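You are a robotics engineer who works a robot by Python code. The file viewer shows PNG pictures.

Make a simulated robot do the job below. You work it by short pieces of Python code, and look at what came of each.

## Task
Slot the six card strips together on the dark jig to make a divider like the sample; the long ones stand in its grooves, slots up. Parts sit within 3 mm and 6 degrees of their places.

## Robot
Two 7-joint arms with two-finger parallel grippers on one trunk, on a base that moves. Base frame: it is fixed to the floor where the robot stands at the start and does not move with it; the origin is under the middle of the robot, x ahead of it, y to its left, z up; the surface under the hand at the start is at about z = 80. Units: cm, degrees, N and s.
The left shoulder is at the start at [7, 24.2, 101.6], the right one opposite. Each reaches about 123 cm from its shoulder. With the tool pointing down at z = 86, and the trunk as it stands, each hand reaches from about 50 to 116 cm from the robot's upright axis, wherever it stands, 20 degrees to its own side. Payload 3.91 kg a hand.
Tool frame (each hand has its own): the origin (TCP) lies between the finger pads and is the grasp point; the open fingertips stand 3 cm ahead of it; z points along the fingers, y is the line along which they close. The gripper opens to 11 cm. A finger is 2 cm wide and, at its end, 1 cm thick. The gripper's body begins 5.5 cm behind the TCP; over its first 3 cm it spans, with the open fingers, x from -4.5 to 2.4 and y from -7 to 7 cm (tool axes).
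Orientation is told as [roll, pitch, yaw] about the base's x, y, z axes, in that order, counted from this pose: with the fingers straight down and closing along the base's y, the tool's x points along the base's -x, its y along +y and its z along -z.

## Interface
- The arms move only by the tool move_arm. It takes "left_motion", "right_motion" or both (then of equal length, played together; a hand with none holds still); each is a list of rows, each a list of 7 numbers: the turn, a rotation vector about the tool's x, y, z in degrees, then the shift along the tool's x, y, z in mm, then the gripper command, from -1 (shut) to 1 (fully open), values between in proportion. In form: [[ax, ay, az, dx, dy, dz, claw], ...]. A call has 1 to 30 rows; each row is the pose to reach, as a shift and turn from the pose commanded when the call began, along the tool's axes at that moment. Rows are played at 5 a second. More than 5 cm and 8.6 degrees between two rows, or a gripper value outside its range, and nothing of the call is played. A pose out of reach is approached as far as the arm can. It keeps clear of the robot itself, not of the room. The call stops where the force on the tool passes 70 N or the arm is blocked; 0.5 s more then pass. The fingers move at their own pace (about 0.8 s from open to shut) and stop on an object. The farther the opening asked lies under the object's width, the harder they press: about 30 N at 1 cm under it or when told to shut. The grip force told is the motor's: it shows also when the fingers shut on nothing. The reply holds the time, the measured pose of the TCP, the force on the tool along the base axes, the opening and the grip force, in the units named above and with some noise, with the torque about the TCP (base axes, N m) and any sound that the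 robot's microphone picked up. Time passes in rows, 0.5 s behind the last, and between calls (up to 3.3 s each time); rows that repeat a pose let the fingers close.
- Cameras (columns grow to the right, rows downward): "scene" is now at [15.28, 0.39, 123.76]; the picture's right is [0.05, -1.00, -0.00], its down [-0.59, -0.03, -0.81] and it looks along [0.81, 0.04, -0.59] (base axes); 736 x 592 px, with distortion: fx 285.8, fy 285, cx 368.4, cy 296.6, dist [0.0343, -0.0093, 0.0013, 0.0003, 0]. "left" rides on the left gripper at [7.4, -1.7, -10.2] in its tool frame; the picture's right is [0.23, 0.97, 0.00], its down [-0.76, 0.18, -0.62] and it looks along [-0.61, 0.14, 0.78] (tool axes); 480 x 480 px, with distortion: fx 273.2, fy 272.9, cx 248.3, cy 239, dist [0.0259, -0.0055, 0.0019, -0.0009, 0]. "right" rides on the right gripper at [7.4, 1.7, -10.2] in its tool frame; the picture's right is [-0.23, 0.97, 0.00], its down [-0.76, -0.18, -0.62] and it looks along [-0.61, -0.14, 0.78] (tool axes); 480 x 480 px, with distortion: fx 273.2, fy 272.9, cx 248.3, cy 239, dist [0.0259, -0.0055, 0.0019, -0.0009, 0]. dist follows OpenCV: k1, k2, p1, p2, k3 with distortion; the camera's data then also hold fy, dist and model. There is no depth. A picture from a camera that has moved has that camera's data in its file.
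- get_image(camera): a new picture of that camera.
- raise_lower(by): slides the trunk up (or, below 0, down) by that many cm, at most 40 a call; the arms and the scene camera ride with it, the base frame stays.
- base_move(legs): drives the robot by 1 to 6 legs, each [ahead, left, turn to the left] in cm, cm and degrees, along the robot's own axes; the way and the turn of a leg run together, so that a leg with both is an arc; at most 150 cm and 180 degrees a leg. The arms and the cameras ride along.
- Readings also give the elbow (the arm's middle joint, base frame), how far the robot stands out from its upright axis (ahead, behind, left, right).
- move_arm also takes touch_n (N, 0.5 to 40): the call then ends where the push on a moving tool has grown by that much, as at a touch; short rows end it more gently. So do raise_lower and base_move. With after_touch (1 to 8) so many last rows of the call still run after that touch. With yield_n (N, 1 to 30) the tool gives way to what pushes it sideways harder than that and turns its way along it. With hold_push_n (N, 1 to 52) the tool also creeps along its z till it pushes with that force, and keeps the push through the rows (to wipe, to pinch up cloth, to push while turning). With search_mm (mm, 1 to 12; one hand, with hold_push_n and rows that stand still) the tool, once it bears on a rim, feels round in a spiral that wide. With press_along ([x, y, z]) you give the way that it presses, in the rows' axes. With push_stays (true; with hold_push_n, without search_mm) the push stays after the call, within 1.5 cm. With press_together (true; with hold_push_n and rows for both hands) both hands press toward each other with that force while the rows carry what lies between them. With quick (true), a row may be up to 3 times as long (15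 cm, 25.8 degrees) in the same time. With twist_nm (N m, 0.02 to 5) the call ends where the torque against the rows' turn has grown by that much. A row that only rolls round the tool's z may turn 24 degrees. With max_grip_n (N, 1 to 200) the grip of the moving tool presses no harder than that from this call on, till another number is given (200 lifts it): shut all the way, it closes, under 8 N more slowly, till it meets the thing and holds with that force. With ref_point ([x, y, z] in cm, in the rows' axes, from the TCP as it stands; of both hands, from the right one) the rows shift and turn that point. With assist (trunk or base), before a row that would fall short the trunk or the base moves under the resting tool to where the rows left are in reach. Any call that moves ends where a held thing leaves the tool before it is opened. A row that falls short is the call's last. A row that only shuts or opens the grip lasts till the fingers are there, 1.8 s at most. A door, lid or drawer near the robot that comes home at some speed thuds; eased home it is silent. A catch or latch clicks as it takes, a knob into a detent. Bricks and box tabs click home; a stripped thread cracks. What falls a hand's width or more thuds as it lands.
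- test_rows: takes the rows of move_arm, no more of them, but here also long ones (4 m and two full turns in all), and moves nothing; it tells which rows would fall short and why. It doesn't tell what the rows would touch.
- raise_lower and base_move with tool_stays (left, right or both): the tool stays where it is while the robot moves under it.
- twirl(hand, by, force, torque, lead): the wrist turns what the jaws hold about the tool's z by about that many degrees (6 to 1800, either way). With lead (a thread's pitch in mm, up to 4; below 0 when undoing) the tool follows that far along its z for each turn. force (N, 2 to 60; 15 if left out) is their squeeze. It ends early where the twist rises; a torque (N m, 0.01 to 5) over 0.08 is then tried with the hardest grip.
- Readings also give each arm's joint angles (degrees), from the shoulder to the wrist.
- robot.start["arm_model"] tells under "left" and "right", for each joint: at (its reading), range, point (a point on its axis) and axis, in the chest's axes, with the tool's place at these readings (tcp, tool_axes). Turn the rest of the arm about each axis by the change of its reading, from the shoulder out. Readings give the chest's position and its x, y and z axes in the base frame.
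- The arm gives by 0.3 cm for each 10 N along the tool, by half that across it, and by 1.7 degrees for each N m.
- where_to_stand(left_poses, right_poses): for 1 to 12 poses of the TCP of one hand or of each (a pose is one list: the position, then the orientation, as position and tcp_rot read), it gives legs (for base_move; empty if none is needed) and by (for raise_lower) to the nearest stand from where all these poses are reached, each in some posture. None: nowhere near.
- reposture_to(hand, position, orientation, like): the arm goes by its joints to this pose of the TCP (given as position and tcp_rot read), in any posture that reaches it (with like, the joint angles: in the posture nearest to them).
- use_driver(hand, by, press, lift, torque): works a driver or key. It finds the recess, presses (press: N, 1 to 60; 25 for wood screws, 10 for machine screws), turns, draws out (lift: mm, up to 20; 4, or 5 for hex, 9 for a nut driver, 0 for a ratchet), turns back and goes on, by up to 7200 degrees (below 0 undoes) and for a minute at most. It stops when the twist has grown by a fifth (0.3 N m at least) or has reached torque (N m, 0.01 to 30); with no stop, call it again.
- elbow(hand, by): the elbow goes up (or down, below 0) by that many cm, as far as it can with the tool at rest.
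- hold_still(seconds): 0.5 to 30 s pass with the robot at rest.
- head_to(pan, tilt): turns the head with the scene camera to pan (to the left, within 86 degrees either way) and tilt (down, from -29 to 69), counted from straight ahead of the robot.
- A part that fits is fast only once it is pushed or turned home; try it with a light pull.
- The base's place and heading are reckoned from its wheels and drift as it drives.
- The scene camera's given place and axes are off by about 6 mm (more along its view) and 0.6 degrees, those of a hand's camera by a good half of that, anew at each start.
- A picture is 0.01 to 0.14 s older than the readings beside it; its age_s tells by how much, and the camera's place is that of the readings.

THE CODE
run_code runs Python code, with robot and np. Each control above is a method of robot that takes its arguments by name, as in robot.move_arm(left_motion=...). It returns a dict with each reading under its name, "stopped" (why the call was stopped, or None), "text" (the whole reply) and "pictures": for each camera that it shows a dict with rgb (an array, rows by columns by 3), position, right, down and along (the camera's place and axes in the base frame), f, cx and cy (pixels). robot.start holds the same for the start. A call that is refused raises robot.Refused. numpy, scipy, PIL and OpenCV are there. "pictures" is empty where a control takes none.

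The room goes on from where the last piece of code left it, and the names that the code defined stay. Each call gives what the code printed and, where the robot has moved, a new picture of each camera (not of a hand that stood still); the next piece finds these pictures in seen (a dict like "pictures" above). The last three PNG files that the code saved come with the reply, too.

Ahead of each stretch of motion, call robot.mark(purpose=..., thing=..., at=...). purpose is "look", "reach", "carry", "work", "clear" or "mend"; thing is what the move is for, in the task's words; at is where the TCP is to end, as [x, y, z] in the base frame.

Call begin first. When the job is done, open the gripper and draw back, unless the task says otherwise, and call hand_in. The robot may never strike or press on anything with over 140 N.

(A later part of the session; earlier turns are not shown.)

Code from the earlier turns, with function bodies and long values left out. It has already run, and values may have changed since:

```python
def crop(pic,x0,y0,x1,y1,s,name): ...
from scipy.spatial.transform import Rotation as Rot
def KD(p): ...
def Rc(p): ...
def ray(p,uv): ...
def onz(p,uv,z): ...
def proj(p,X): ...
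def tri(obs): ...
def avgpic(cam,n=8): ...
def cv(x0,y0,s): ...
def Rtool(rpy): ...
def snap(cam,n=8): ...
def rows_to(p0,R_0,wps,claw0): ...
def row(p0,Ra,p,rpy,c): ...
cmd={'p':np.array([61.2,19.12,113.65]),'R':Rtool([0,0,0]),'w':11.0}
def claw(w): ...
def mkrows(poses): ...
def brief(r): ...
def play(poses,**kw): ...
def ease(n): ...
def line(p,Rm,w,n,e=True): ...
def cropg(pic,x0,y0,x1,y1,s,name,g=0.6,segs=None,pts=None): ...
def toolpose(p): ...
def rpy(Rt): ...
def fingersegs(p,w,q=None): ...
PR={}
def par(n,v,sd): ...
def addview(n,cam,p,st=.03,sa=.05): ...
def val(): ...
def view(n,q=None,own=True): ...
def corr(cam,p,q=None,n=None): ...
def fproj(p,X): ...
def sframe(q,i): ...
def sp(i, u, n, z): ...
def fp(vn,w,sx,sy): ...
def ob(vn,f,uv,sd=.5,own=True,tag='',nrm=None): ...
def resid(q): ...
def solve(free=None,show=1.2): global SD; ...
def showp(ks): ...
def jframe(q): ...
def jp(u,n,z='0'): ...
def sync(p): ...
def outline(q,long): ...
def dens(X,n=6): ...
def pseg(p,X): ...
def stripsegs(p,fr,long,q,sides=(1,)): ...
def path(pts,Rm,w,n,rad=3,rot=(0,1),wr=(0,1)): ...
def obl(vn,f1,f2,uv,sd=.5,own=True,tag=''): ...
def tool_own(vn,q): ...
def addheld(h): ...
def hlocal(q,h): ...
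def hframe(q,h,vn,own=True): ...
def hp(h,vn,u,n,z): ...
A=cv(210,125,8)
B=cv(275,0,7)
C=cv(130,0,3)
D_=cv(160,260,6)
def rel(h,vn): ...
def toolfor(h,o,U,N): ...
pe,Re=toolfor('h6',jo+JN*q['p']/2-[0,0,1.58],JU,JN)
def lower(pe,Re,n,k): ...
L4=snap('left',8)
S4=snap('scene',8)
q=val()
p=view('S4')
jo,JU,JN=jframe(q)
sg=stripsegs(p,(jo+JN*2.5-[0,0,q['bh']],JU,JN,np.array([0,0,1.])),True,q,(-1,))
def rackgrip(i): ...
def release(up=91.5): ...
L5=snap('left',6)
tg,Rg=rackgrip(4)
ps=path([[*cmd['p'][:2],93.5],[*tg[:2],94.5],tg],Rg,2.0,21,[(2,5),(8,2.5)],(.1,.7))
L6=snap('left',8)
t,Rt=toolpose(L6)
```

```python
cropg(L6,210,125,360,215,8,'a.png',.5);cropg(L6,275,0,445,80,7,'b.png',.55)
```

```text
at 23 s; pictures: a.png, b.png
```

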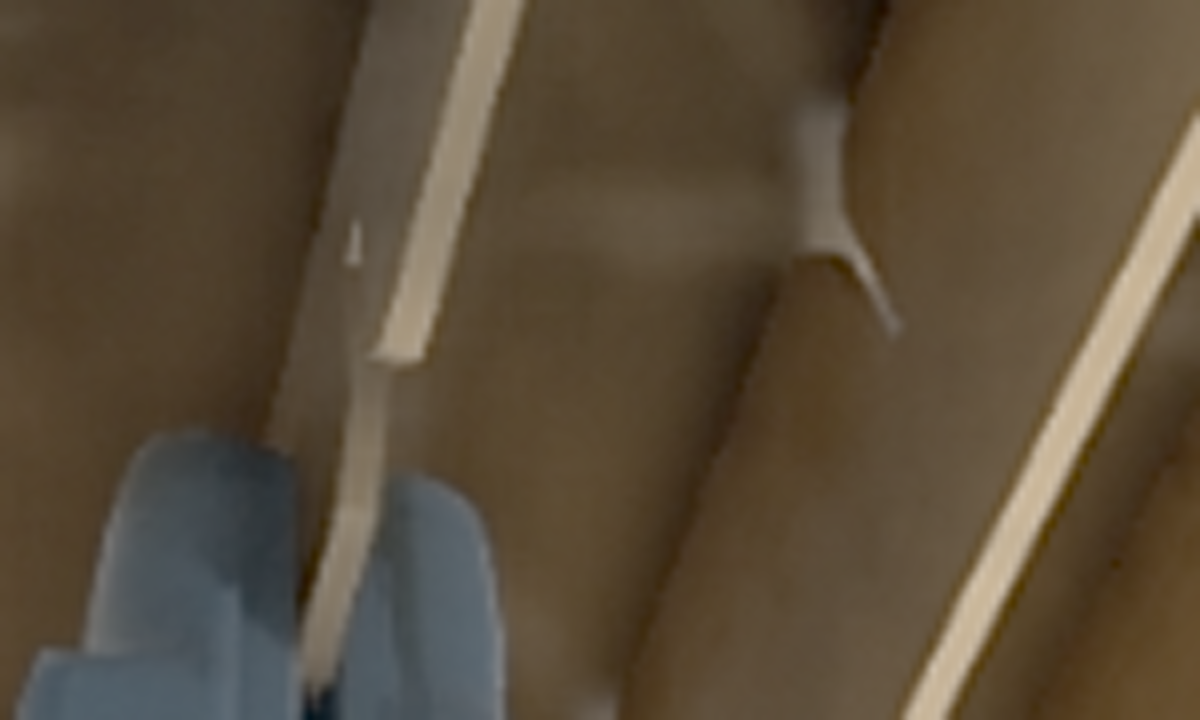

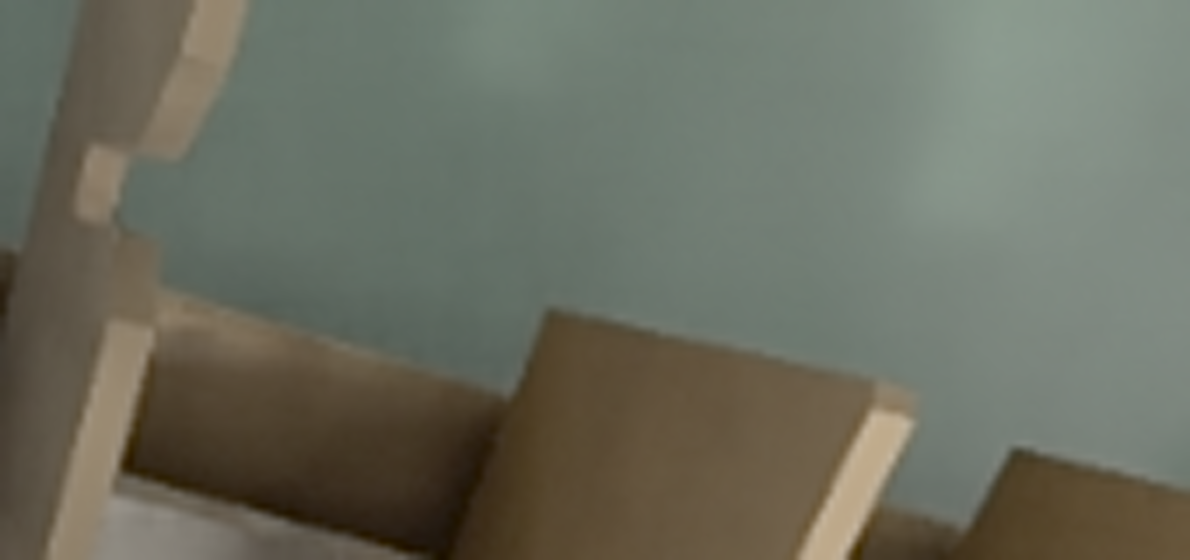

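```python
addview('L6','left',L6,.06,.08);addheld('h4');addview('L5','left',L5,.06,.08)
for u,n,z,uv in [('-1.5*p+fw',1,'H',B(106,318)),('-1.5*p+fw',-1,'H',B(155,327)),('-1.5*p-fw',1,'H',B(181,55)),('-1.5*p-fw',-1,'H',B(230,68)),('-1.5*p-sw',-1,'H-fd',B(180,161)),('-1.5*p+sw',-1,'H-fd',B(158,243)),('-1.5*p-sw',1,'H-sd',B(88,145)),('-.5*p-fw',0,'H',A(404,356)),('-.5*p+fw',0,'H',A(357,510))]:
    ob('L6',hp('h4','L6',u,n,z),uv,.6,tag=f'held {u} {n} {z}')
for i,u,n,z,uv in [(3,'-LS',1,1,B(874,407)),(3,'-LS',-1,1,B(916,420))]: ob('L6',sp(i,u,n,z),uv,tag=f'{i} {u} {z}')
# placed far strip
for nm,n0 in (('F',2.5),('N',-2.5)): par(nm+'u',0,.15);par(nm+'n',n0,.04);par(nm+'l',0,1.5);par(nm+'a',0,.2)
def pframe(q,nm):
    o,U,N=jframe(q);a=np.radians(q[nm+'a']);l=np.radians(q[nm+'l']);z=np.array([0,0,1.])
    o=o+U*q[nm+'u']+N*q[nm+'n']-z*q['bh'];U,N=U*np.cos(a)-N*np.sin(a),N*np.cos(a)+U*np.sin(a)
    return o,U,N*np.cos(l)-z*np.sin(l),z*np.cos(l)+N*np.sin(l)
def pp(nm,u,n,z):
    c=compile(f'({u},{n}*T/2,{z})','','eval')
    def f(q):
        k=('_p',nm)
        if k not in q: q[k]=pframe(q,nm)
        o,U,N,Z=q[k];a,b,z_=eval(c,{},q);return o+U*a+N*b+Z*z_
    return f
for u,n,z,uv in [('-bw','-p/2-gw','0',(584,478)),('bw','-p/2-gw','0',(545,578)),('-bw','-bl','-cz',(644,491)),('bw','-bl','-cz',(596,589)),('-bw','-p/2+g0','-cz',(565,471)),('bw','-p/2+g0','-cz',(523,574)),('-bw','bl','-bh',(281,388)),('bw','bl','-cz',(258,513)),
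 ('-bu+bw','-p/2-gw','0',(772,57)),('-bu+bw','-bl','-cz',(841,83)),('-bu+bw','-p/2+g0','-cz',(736,52))]:
    ob('L5',jp(u,n,z),C(*uv),.7,tag=f'jig {u} {n} {z}')
for n,uv in [('JN',C(49,10)),('JN',C(50,760)),('-JN',C(1048,157)),('-JN',C(590,880))]:
    obl('L5',jp('-JU',n,'-bh'),jp('JU',n,'-bh'),uv,.6,tag='board '+n)
for u,uv in [('-1.5*p+fw',(456,108)),('-.5*p-fw',(385,406)),('.5*p-fw',(325,642)),('.5*p+fw',(316,673))]: ob('L5',pp('F',u,0,'H'),C(*uv),.7,tag='F '+u)
solve();showp(['jx','jy','jz','ja','bh','zr','H','h6z','h6u','h6p','h4z','h4u','h4p','Fu','Fn','Fl','Fa'])
q=val();jo,JU,JN=jframe(q)
hov,Rh=toolfor('h4',jo-JN*q['p']/2+JU*q['Fu']+[0,0,1.0],JU,JN);print(hov,rpy(Rh))
ps=path([[*cmd['p'][:2],95.5],[*hov[:2],94.3],hov],Rh,0,22,[(3,6),(8,2.5)],(.3,.9))
robot.mark(purpose='carry',thing='second long card strip to the near groove of the jig',at=hov.round(2).tolist())
r=play(ps)
L7=snap('left',8);S7=snap('scene',8); t,Rt=toolpose(L7); print(t,rpy(Rt))
cropg(L7,40,0,390,320,3,'a.png',.7);cropg(L7,130,110,330,210,6,'b.png',.8);cropg(S7,160,260,350,380,6,'c.png',.8)
```

```text
rms 0.3712050488613166 cost 193.072173985901
jx=59.790±0.037, jy=24.726±0.043, jz=83.268±0.077, ja=6.842±0.085, bh=1.362±0.037, zr=81.770±0.072, H=4.971±0.036, h6z=5.474±0.067, h6u=-0.055±0.029, h6p=-0.270±0.187, h4z=5.431±0.066, h4u=0.049±0.029, h4p=-0.076±0.292, Fu=-0.042±0.026, Fn=2.497±0.038, Fl=-0.373±0.524, Fa=0.076±0.160
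[57.321 24.34  89.699] [ 0.004  0.076 96.87 ]
{'left_position': [57.29, 24.31, 89.89], 'left_tcp_rot': [0.3, 0.0, 97.0], 'left_contact_force': [0.2, 0.3, 0.4], 'left_ft_torque': [0.02, 0.0, 0.01], 'left_gripper_width': 0.08, 'left_grip_force': 29.9, 'left_joint angles': [110.0, 60.7, -102.7, 130.9, -79.8, 87.3, -14.1]} t 28.6 stopped None []
[57.334 24.448 89.828] [ 0.213  0.146 96.939]
at 29 s; pictures: scene, left, a.png, b.png, c.png
```

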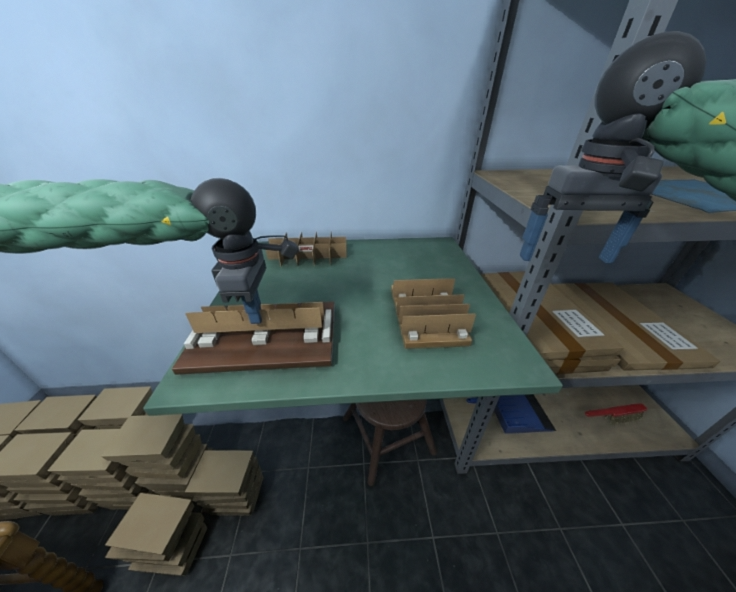

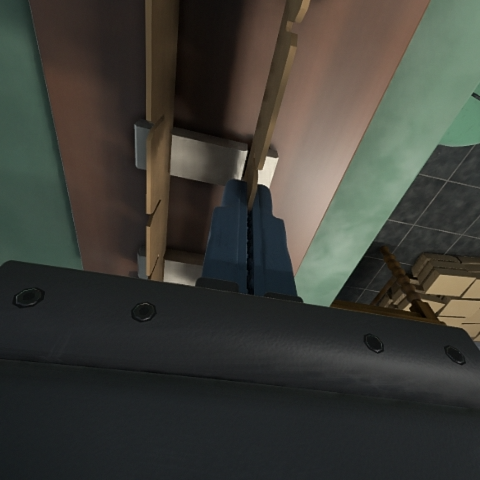

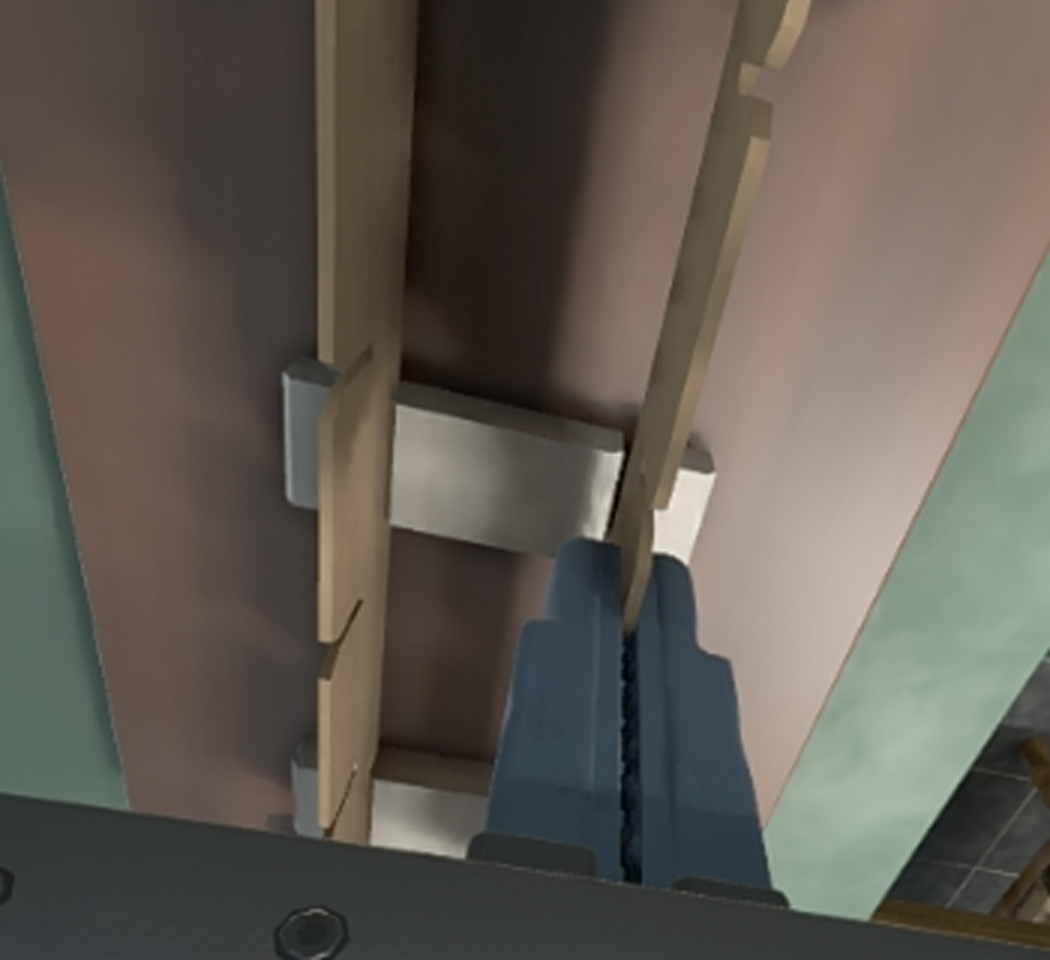

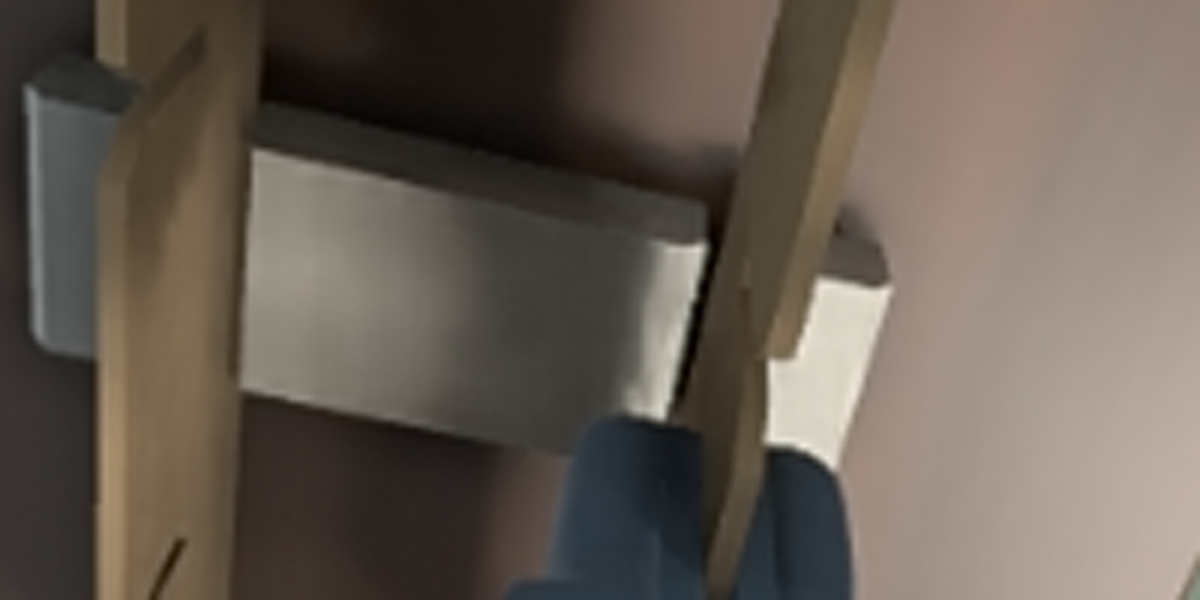

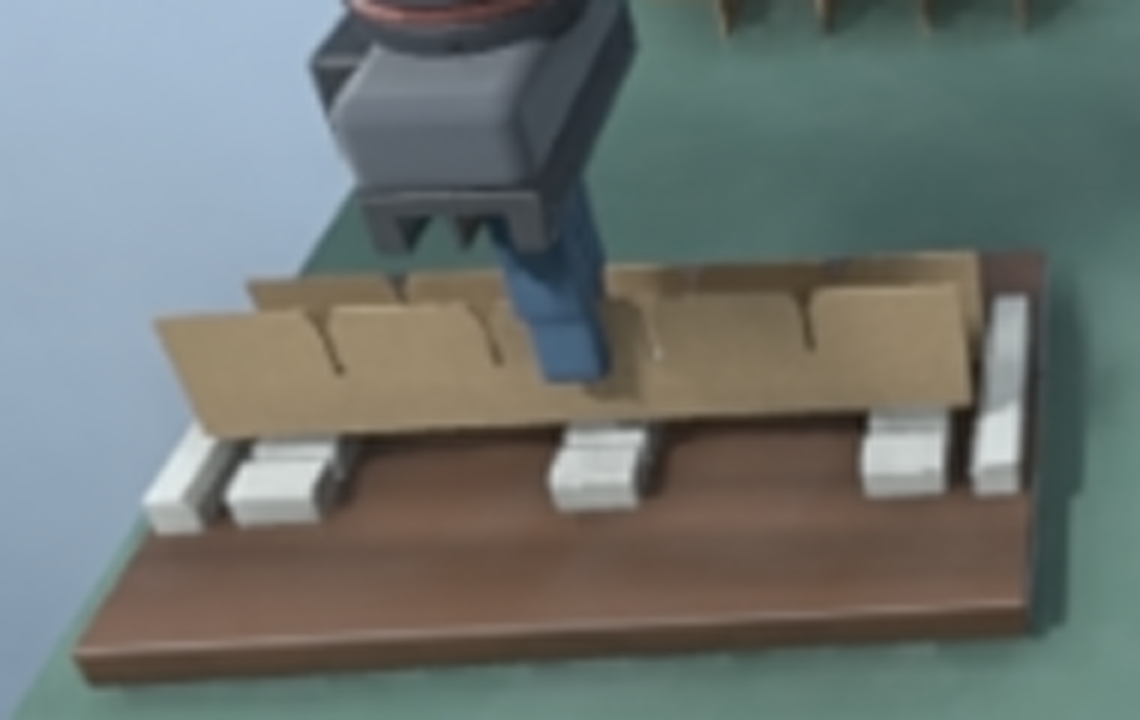

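```python
addview('L7','left',L7,.06,.08);addview('S7','scene',S7,.05,.07)
E=cv(40,0,3);G=cv(130,110,6)
for u,n,z,uv in [('-bw','-bl','-cz',G(892,288)),('-bw','-p/2+g0','-cz',G(707,243)),('-bw','-p/2+g0','-bh',G(707,203)),('-bw','-bl','-bh',G(882,245)),('-bw','bl','-cz',G(25,87)),('bw','bl','-cz',G(32,335))]:
    ob('L7',jp(u,n,z),uv,.6,tag=f'jig {u} {n} {z}')
for u,uv in [('-bw',G(252,147)),('bw',G(240,388)),('bw',G(500,443))]: obl('L7',jp(u,'-bl'),jp(u,'bl'),uv,.5,tag='blk')
for n,uv in [('JN',E(1,168)),('JN',E(131,808)),('-JN',E(1048,247)),('-JN',E(765,828))]:
    obl('L7',jp('-JU',n,'-bh'),jp('JU',n,'-bh'),uv,.6,tag='board '+n)
for u,uv in [('-.5*p-fw',G(112,63)),('.5*p-fw',E(324,640)),('.5*p+fw',E(324,679)),('1.5*p-fw',E(324,828))]: ob('L7',pp('F',u,0,'H'),uv,.7,tag='F '+u)
ob('L7',hp('h4','L7','-.5*p-fw',0,'H'),G(781,356),.6,tag='held')
for u,n,z,uv in [('LL',0,'H',(153,320)),('-LL',0,'H',(957,284)),('-LL',-1,'0',(971,403)),('LL',-1,'0',(208,438)),('1.5*p',0,'H-sd',(342,376)),('.5*p',0,'H-sd',(500,367)),('-.5*p',0,'H-sd',(659,361)),('-1.5*p',0,'H-sd',(811,353))]:
    ob('S7',hp('h4','L7',u,n,z),D_(*uv),.5,tag=f'held {u} {z}')
def sj_obs(vn):
    for u,n,z,uv in [('JU','-JN','-bh',(73,655)),('-JU','JN','-bh',(1046,252)),('-JU','-JN','-bh',(1028,604)),('-s1','sl','0',(1029,297))]:
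        ob(vn,jp(u,n,z),D_(*uv),.6,tag=f'jig {u} {n}')
sj_obs('S7')
solve();showp(['jx','jy','jz','ja','bh','h4z','h4u','h4p','Fu','Fn','Fl','Fa']);rel('h4','L7')
```

```text
rms 0.36683270670229357 cost 213.14470774383406
L5 jig -bw -p/2-gw 0 [1.205 0.829]
jx=59.787±0.033, jy=24.735±0.040, jz=83.290±0.072, ja=6.828±0.081, bh=1.366±0.033, h4z=5.433±0.062, h4u=0.050±0.029, h4p=-0.051±0.201, Fu=-0.051±0.022, Fn=2.499±0.038, Fl=-0.061±0.485, Fa=0.001±0.137
held bottom centre in jig u,n,z [ 0.012 -2.497  1.031] U [57.296 -0.113 -0.131] Z [ 0.131  0.198 57.295]
at 29 s; pictures: none, as the robot has not moved
```

```python
q=val();jo,JU,JN=jframe(q)
pe=cmd['p']-JU*.04+[0,0,-(1.031+1.366+.17)]
robot.mark(purpose='carry',thing='second long card strip into the near groove of the jig',at=pe.round(2).tolist())
r=play(lower(pe,cmd['R'],10,3),touch_n=7)
L8=snap('left',8);S8=snap('scene',8); t,Rt=toolpose(L8); print(t,rpy(Rt))
cropg(L8,40,0,390,320,3,'a.png',.7);cropg(S8,160,260,350,380,6,'c.png',.8)
```

```text
{'left_position': [57.27, 24.31, 87.49], 'left_tcp_rot': [0.3, 0.0, 97.0], 'left_contact_force': [0.0, 0.5, 1.5], 'left_ft_torque': [0.02, -0.01, -0.03], 'left_gripper_width': 0.08, 'left_grip_force': 29.4, 'left_joint angles': [107.9, 60.7, -103.4, 131.3, -82.2, 86.0, -13.7]} t 31.4 stopped stopped in row 10 (left hand): the force on the tool changed by as much as was asked; the commanded pose now lies on the row's line, as far along as the tool got []
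[57.272 24.405 87.303] [ 0.065  0.143 97.085]
at 31 s; pictures: scene, left, a.png, c.png
```

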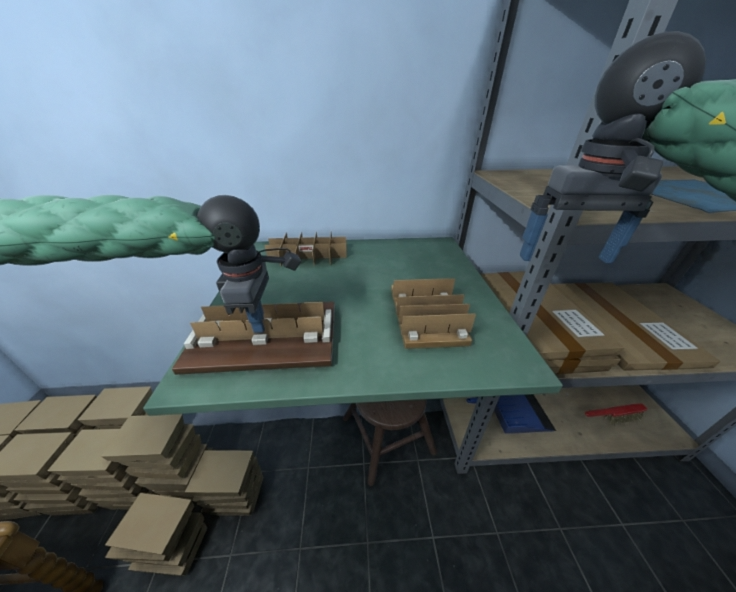

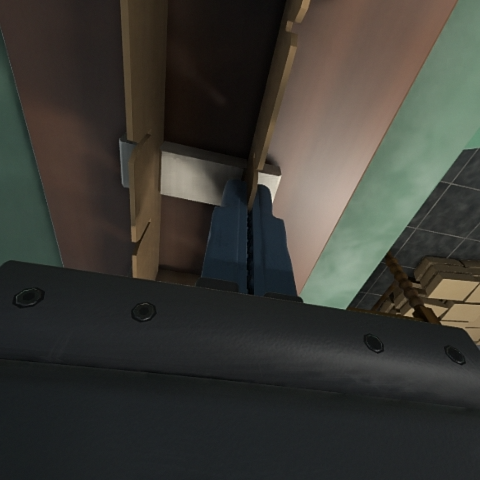

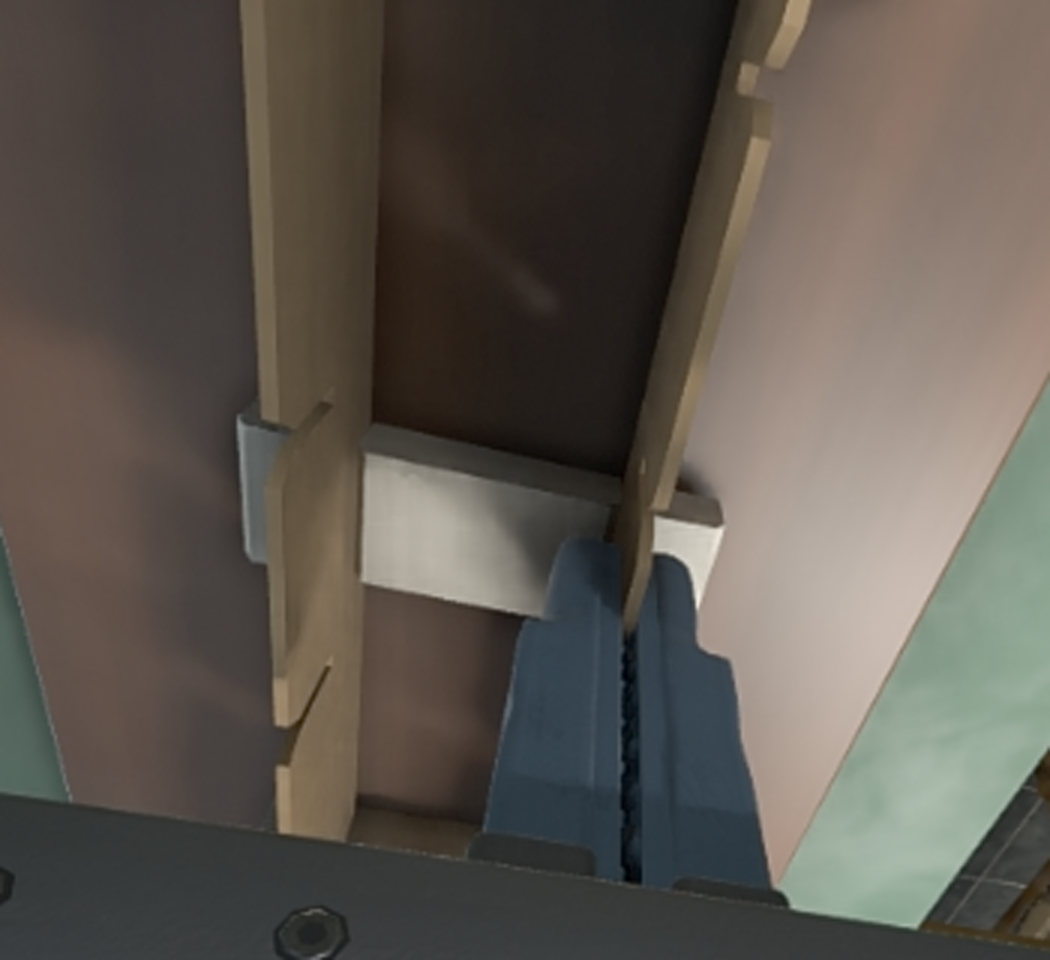

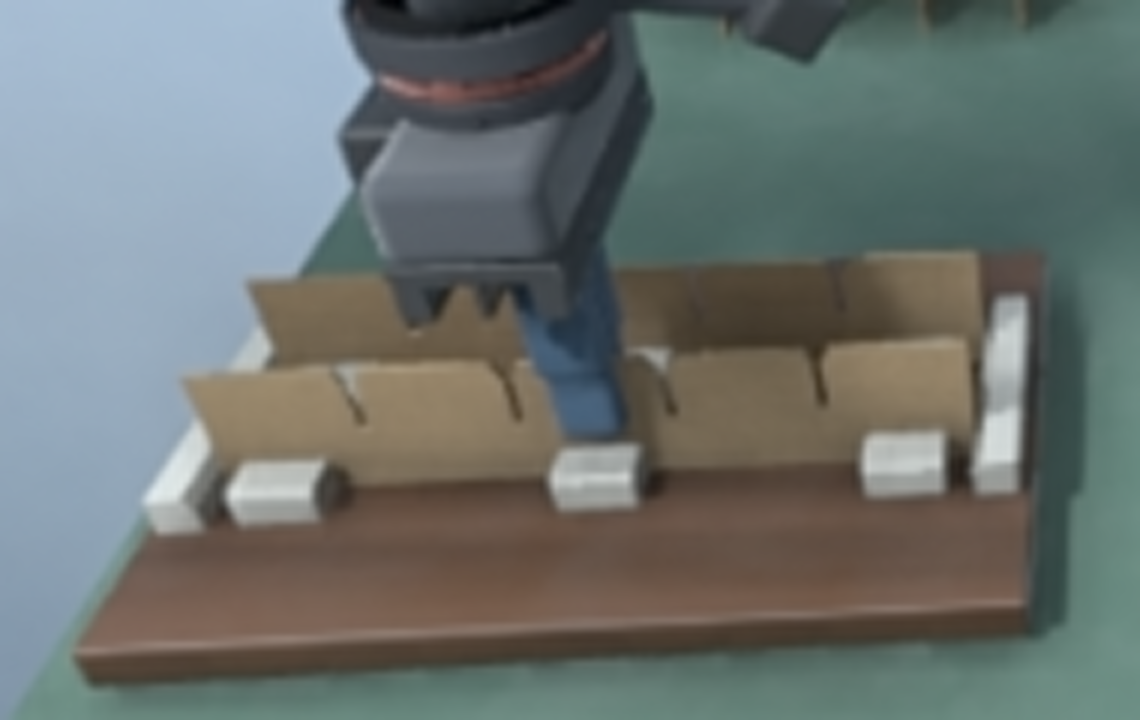

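```python
cmd['p']=np.array([pe[0],pe[1],87.48]);cmd['R']=Rh
r=release()
L9=snap('left',6);S9=snap('scene',6)
tg,Rg=rackgrip(5);print(tg)
ps=path([[*cmd['p'][:2],93.5],[*tg[:2],94.5],tg],Rg,2.0,21,[(2,5),(8,2.5)],(.1,.7))
robot.mark(purpose='reach',thing='first short card strip',at=tg.round(2).tolist())
r=play(ps+[(tg,Rg,0.9),(tg,Rg,0.0)])
L10=snap('left',8); t,Rt=toolpose(L10); print(t,rpy(Rt))
cropg(L9,40,0,390,320,3,'a.png',.7);cropg(L10,210,125,360,215,8,'b.png',.5);cropg(L10,275,0,445,80,7,'c.png',.55)
```

```text
{'left_position': [57.45, 24.17, 91.5], 'left_tcp_rot': [0.4, 0.0, 97.0], 'left_contact_force': [0.2, 0.0, -0.8], 'left_ft_torque': [0.02, 0.04, -0.01], 'left_gripper_width': 1.9, 'left_grip_force': 0.2, 'left_joint angles': [110.0, 60.6, -100.7, 130.5, -78.4, 88.8, -14.1]} t 33.4 stopped None []
[ 74.688 -10.161  87.28 ]
{'left_position': [74.74, -10.2, 87.11], 'left_tcp_rot': [0.1, -0.4, 97.0], 'left_contact_force': [-0.7, -0.6, -0.6], 'left_mean force': [-0.17, 0.21, 0.12], 'left_ft_torque': [0.0, 0.03, -0.03], 'left_gripper_width': 0.15, 'left_grip_force': 29.4, 'left_joint angles': [103.2, 17.8, -100.7, 96.0, -78.5, 82.4, -6.8]} t 39.5 stopped None [('left_mean force', [-0.17, 0.21, 0.12]), ('right_mean force', [-0.07, -0.06, -0.04])]
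[ 74.778 -10.11   87.139] [-0.012 -0.306 96.991]
at 39 s; pictures: scene, left, a.png, b.png, c.png
```

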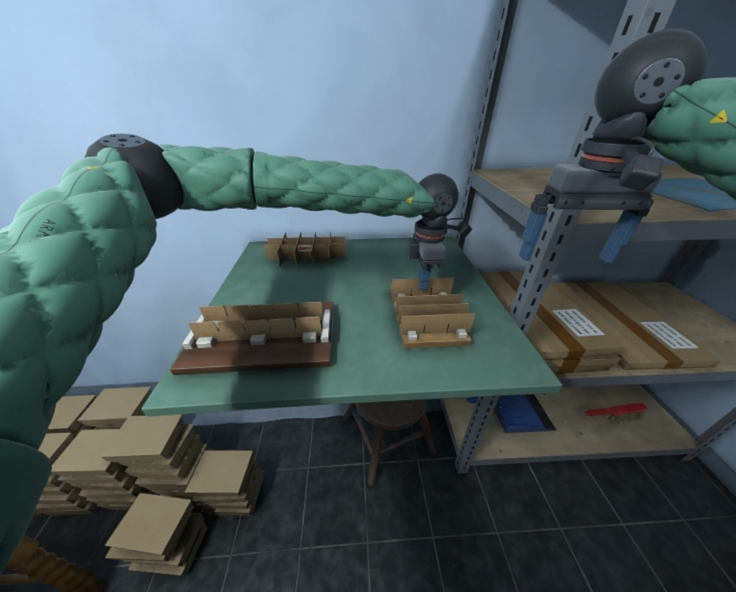

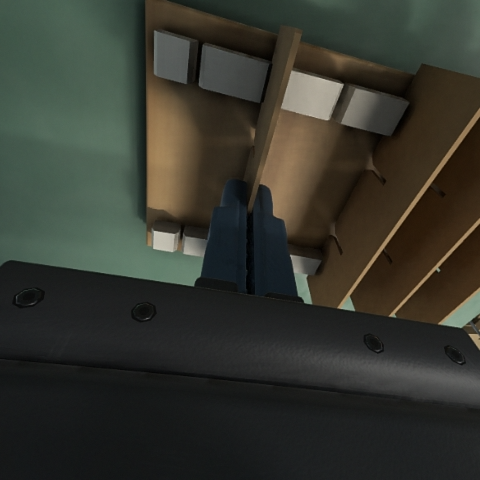

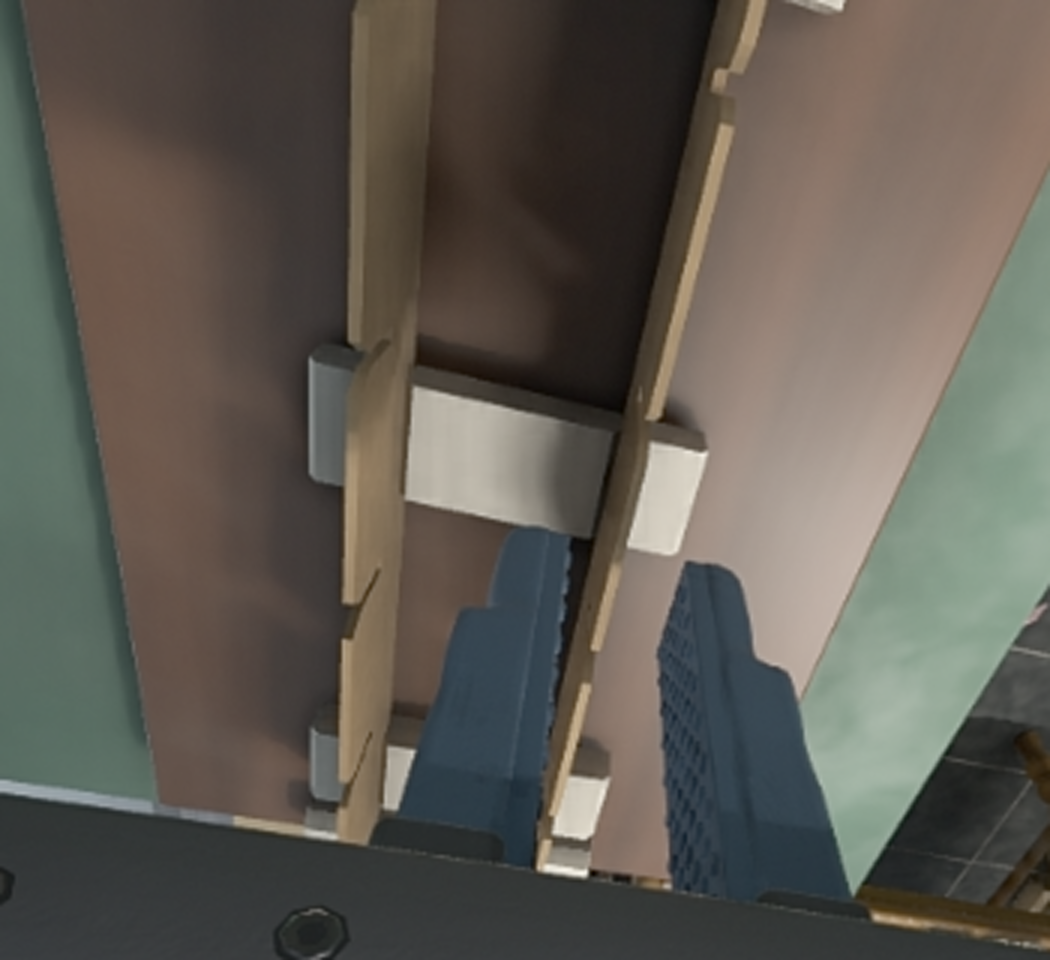

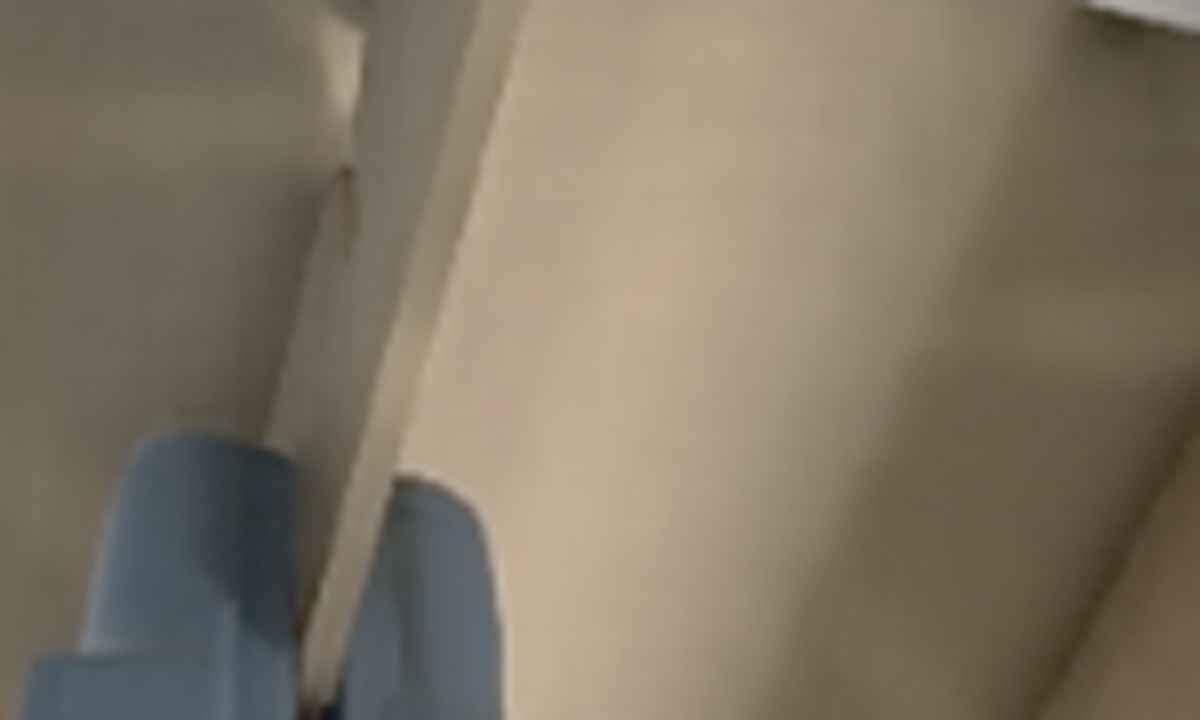

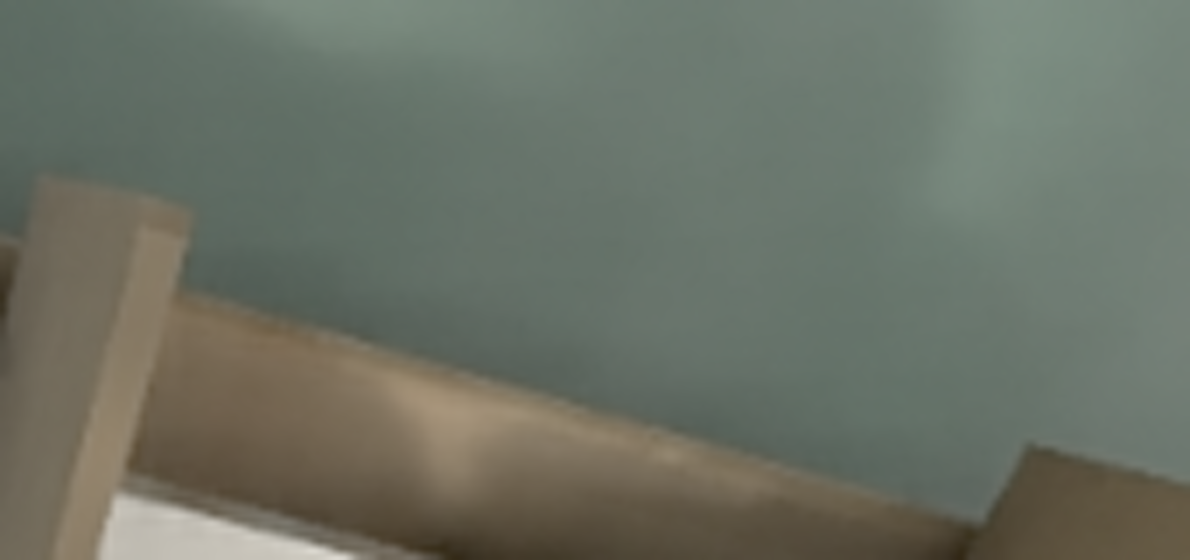

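```python
addview('L9','left',L9,.06,.08);addview('L10','left',L10,.06,.08);addheld('h5');par('h5z',5.3,.08);par('LE',7.5,.05);par('ec',.1,.05)
for u,n,z,uv in [('-bw','-bl','-cz',(708,450)),('bw','-bl','-cz',(680,549)),('-bw','bl','-cz',(308,357)),('bw','bl','-cz',(309,474)),('bu-bw','-bl','-cz',(610,778)),('-bu+bw','-bl','-cz',(843,9))]:
    ob('L9',jp(u,n,z),E(*uv),.7,tag=f'jig {u} {n} {z}')
for u,uv in [('-bw',E(414,385)),('bw',E(406,499)),('bw',E(628,547))]: obl('L9',jp(u,'-bl'),jp(u,'bl'),uv,.5,tag='blk')
for n,uv in [('JN',E(22,2)),('JN',E(158,800)),('-JN',E(1048,160)),('-JN',E(803,700))]:
    obl('L9',jp('-JU',n,'-bh'),jp('JU',n,'-bh'),uv,.6,tag='board '+n)
for nm,u,uv in [('F','-1.5*p+fw',(361,13)),('F','-.5*p-fw',(356,343)),('F','.5*p-fw',(348,602)),('F','.5*p+fw',(347,638)),('F','1.5*p-fw',(344,781)),('F','1.5*p+fw',(343,805)),('N','-1.5*p+fw',(726,124)),('N','-.5*p-fw',(654,419)),('N','.5*p-fw',(595,650)),('N','.5*p+fw',(586,683)),('N','1.5*p-fw',(552,818)),('N','1.5*p+fw',(547,839))]:
    ob('L9',pp(nm,u,0,'H'),E(*uv),.7,tag=nm+u)
for u,n,z,uv,sd in [('-LE+ec',1,'H',B(136,226),.6),('-LE+ec',-1,'H',B(190,240),.6),('-LE',-1,'H-ec',B(192,212),.6),('-LE',1,'ec',B(38,174),.6),('-.5*p+sw',1,'fd',A(340,168),1.2)]:
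    ob('L10',hp('h5','L10',u,n,z),uv,sd,tag=f'held {u} {n} {z}')
solve();showp(['jx','jy','jz','ja','bh','h5z','h5u','h5p','LE','ec','Fu','Fn','Fl','Fa','Nu','Nn','Nl','Na'])
cmd['p']=cmd['p']+[.06,0,-.22];cmd['R']=Rtool([0,-.3,96.95])
def slotpose(h,k,z):
    q=val();jo,JU,JN=jframe(q)
    return toolfor(h,jo+JU*(k*q['p']+(q['Fu']+q['Nu'])/2)+[0,0,z-q['bh']],-JN*-1,-JU)
hov,Rh=slotpose('h5',1.5,5.7);print(hov,rpy(Rh))
ps=path([[*cmd['p'][:2],96],[*hov[:2],96.3],hov],Rh,0,25,[(3,6),(8,2.3)],(.27,.9))
print(robot.test_rows(left_motion=mkrows(ps))['text']); print(np.array([np.r_[p[0],rpy(p[1])[2]] for p in ps]))
```

```text
rms 0.37437576929887356 cost 239.883439452133
L5 jig -bw -p/2-gw 0 [1.201 0.911]
L9 jig bw -bl -cz [-1.056  1.242]
jx=59.781±0.030, jy=24.747±0.038, jz=83.304±0.068, ja=6.830±0.077, bh=1.378±0.031, h5z=5.291±0.072, h5u=0.059±0.044, h5p=0.118±0.236, LE=7.489±0.039, ec=0.096±0.016, Fu=-0.050±0.019, Fn=2.500±0.038, Fl=0.015±0.472, Fa=-0.016±0.108, Nu=-0.009±0.025, Nn=-2.500±0.038, Nl=-0.057±0.501, Na=0.007±0.137
[58.831 32.15  92.917] [ 0.018 -0.118  6.838]
every row is in reach
[[ 74.748 -10.161  87.315  96.95 ]
 [ 74.748 -10.161  88.052  96.95 ]
 [ 74.748 -10.161  89.229  96.95 ]
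 [ 74.748 -10.161  90.804  96.95 ]
 [ 74.748 -10.161  92.736  96.95 ]
 [ 74.478  -9.445  94.762  96.95 ]
 [ 73.677  -7.315  95.768  96.879]
 [ 72.715  -4.758  96.035  95.176]
 [ 71.681  -2.009  96.058  91.203]
 [ 70.595   0.878  96.078  84.971]
 [ 69.472   3.863  96.099  77.819]
 [ 68.327   6.906  96.121  70.667]
 [ 67.175   9.969  96.143  63.515]
 [ 66.03   13.013  96.164  56.364]
 [ 64.907  15.997  96.185  49.212]
 [ 63.821  18.884  96.206  42.06 ]
 [ 62.787  21.633  96.225  34.908]
 [ 61.819  24.206  96.244  27.757]
 [ 60.933  26.563  96.216  20.605]
 [ 60.144  28.658  96.044  13.933]
 [ 59.478  30.428  95.664   9.392]
 [ 58.989  31.729  94.952   7.122]
 [ 58.831  32.15   93.909   6.838]
 [ 58.831  32.15   93.172   6.838]
 [ 58.831  32.15   92.917   6.838]]
at 39 s; pictures: scene
```

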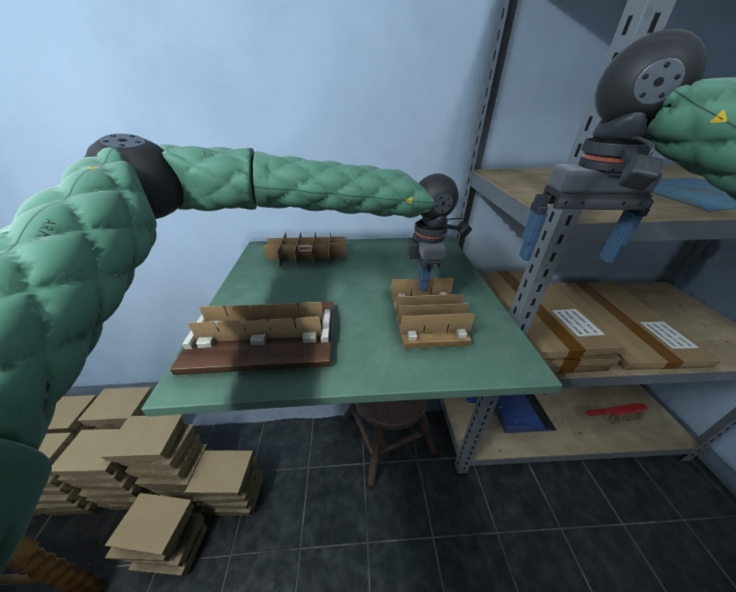

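```python
robot.mark(purpose='carry',thing='first short card strip to the leftmost slots',at=hov.round(2).tolist())
r=play(ps)
L11=snap('left',8);S11=snap('scene',8); t,Rt=toolpose(L11); print(t,rpy(Rt))
addview('L11','left',L11,.06,.08);addview('S11','scene',S11,.05,.07)
q=val();p=view('L11');sg=sum([stripsegs(p,pframe(q,nm),True,q,(-1,)) for nm in 'FN'],[])
cropg(L11,0,0,480,300,2,'a.png',.7,sg);cropg(L11,130,40,380,240,5,'b.png',.7);cropg(S11,160,260,350,380,6,'c.png',.8)
```

```text
{'left_position': [58.83, 32.25, 92.94], 'left_tcp_rot': [0.1, 0.0, 6.6], 'left_contact_force': [0.0, -0.1, 0.9], 'left_ft_torque': [0.0, -0.04, 0.01], 'left_gripper_width': 0.15, 'left_grip_force': 30.2, 'left_joint angles': [104.3, 68.3, -92.7, 127.6, -79.7, 95.0, -113.7]} t 45.6 stopped None []
[58.812 32.268 92.851] [0.051 0.159 6.863]
at 46 s; pictures: scene, left, a.png, b.png, c.png
```

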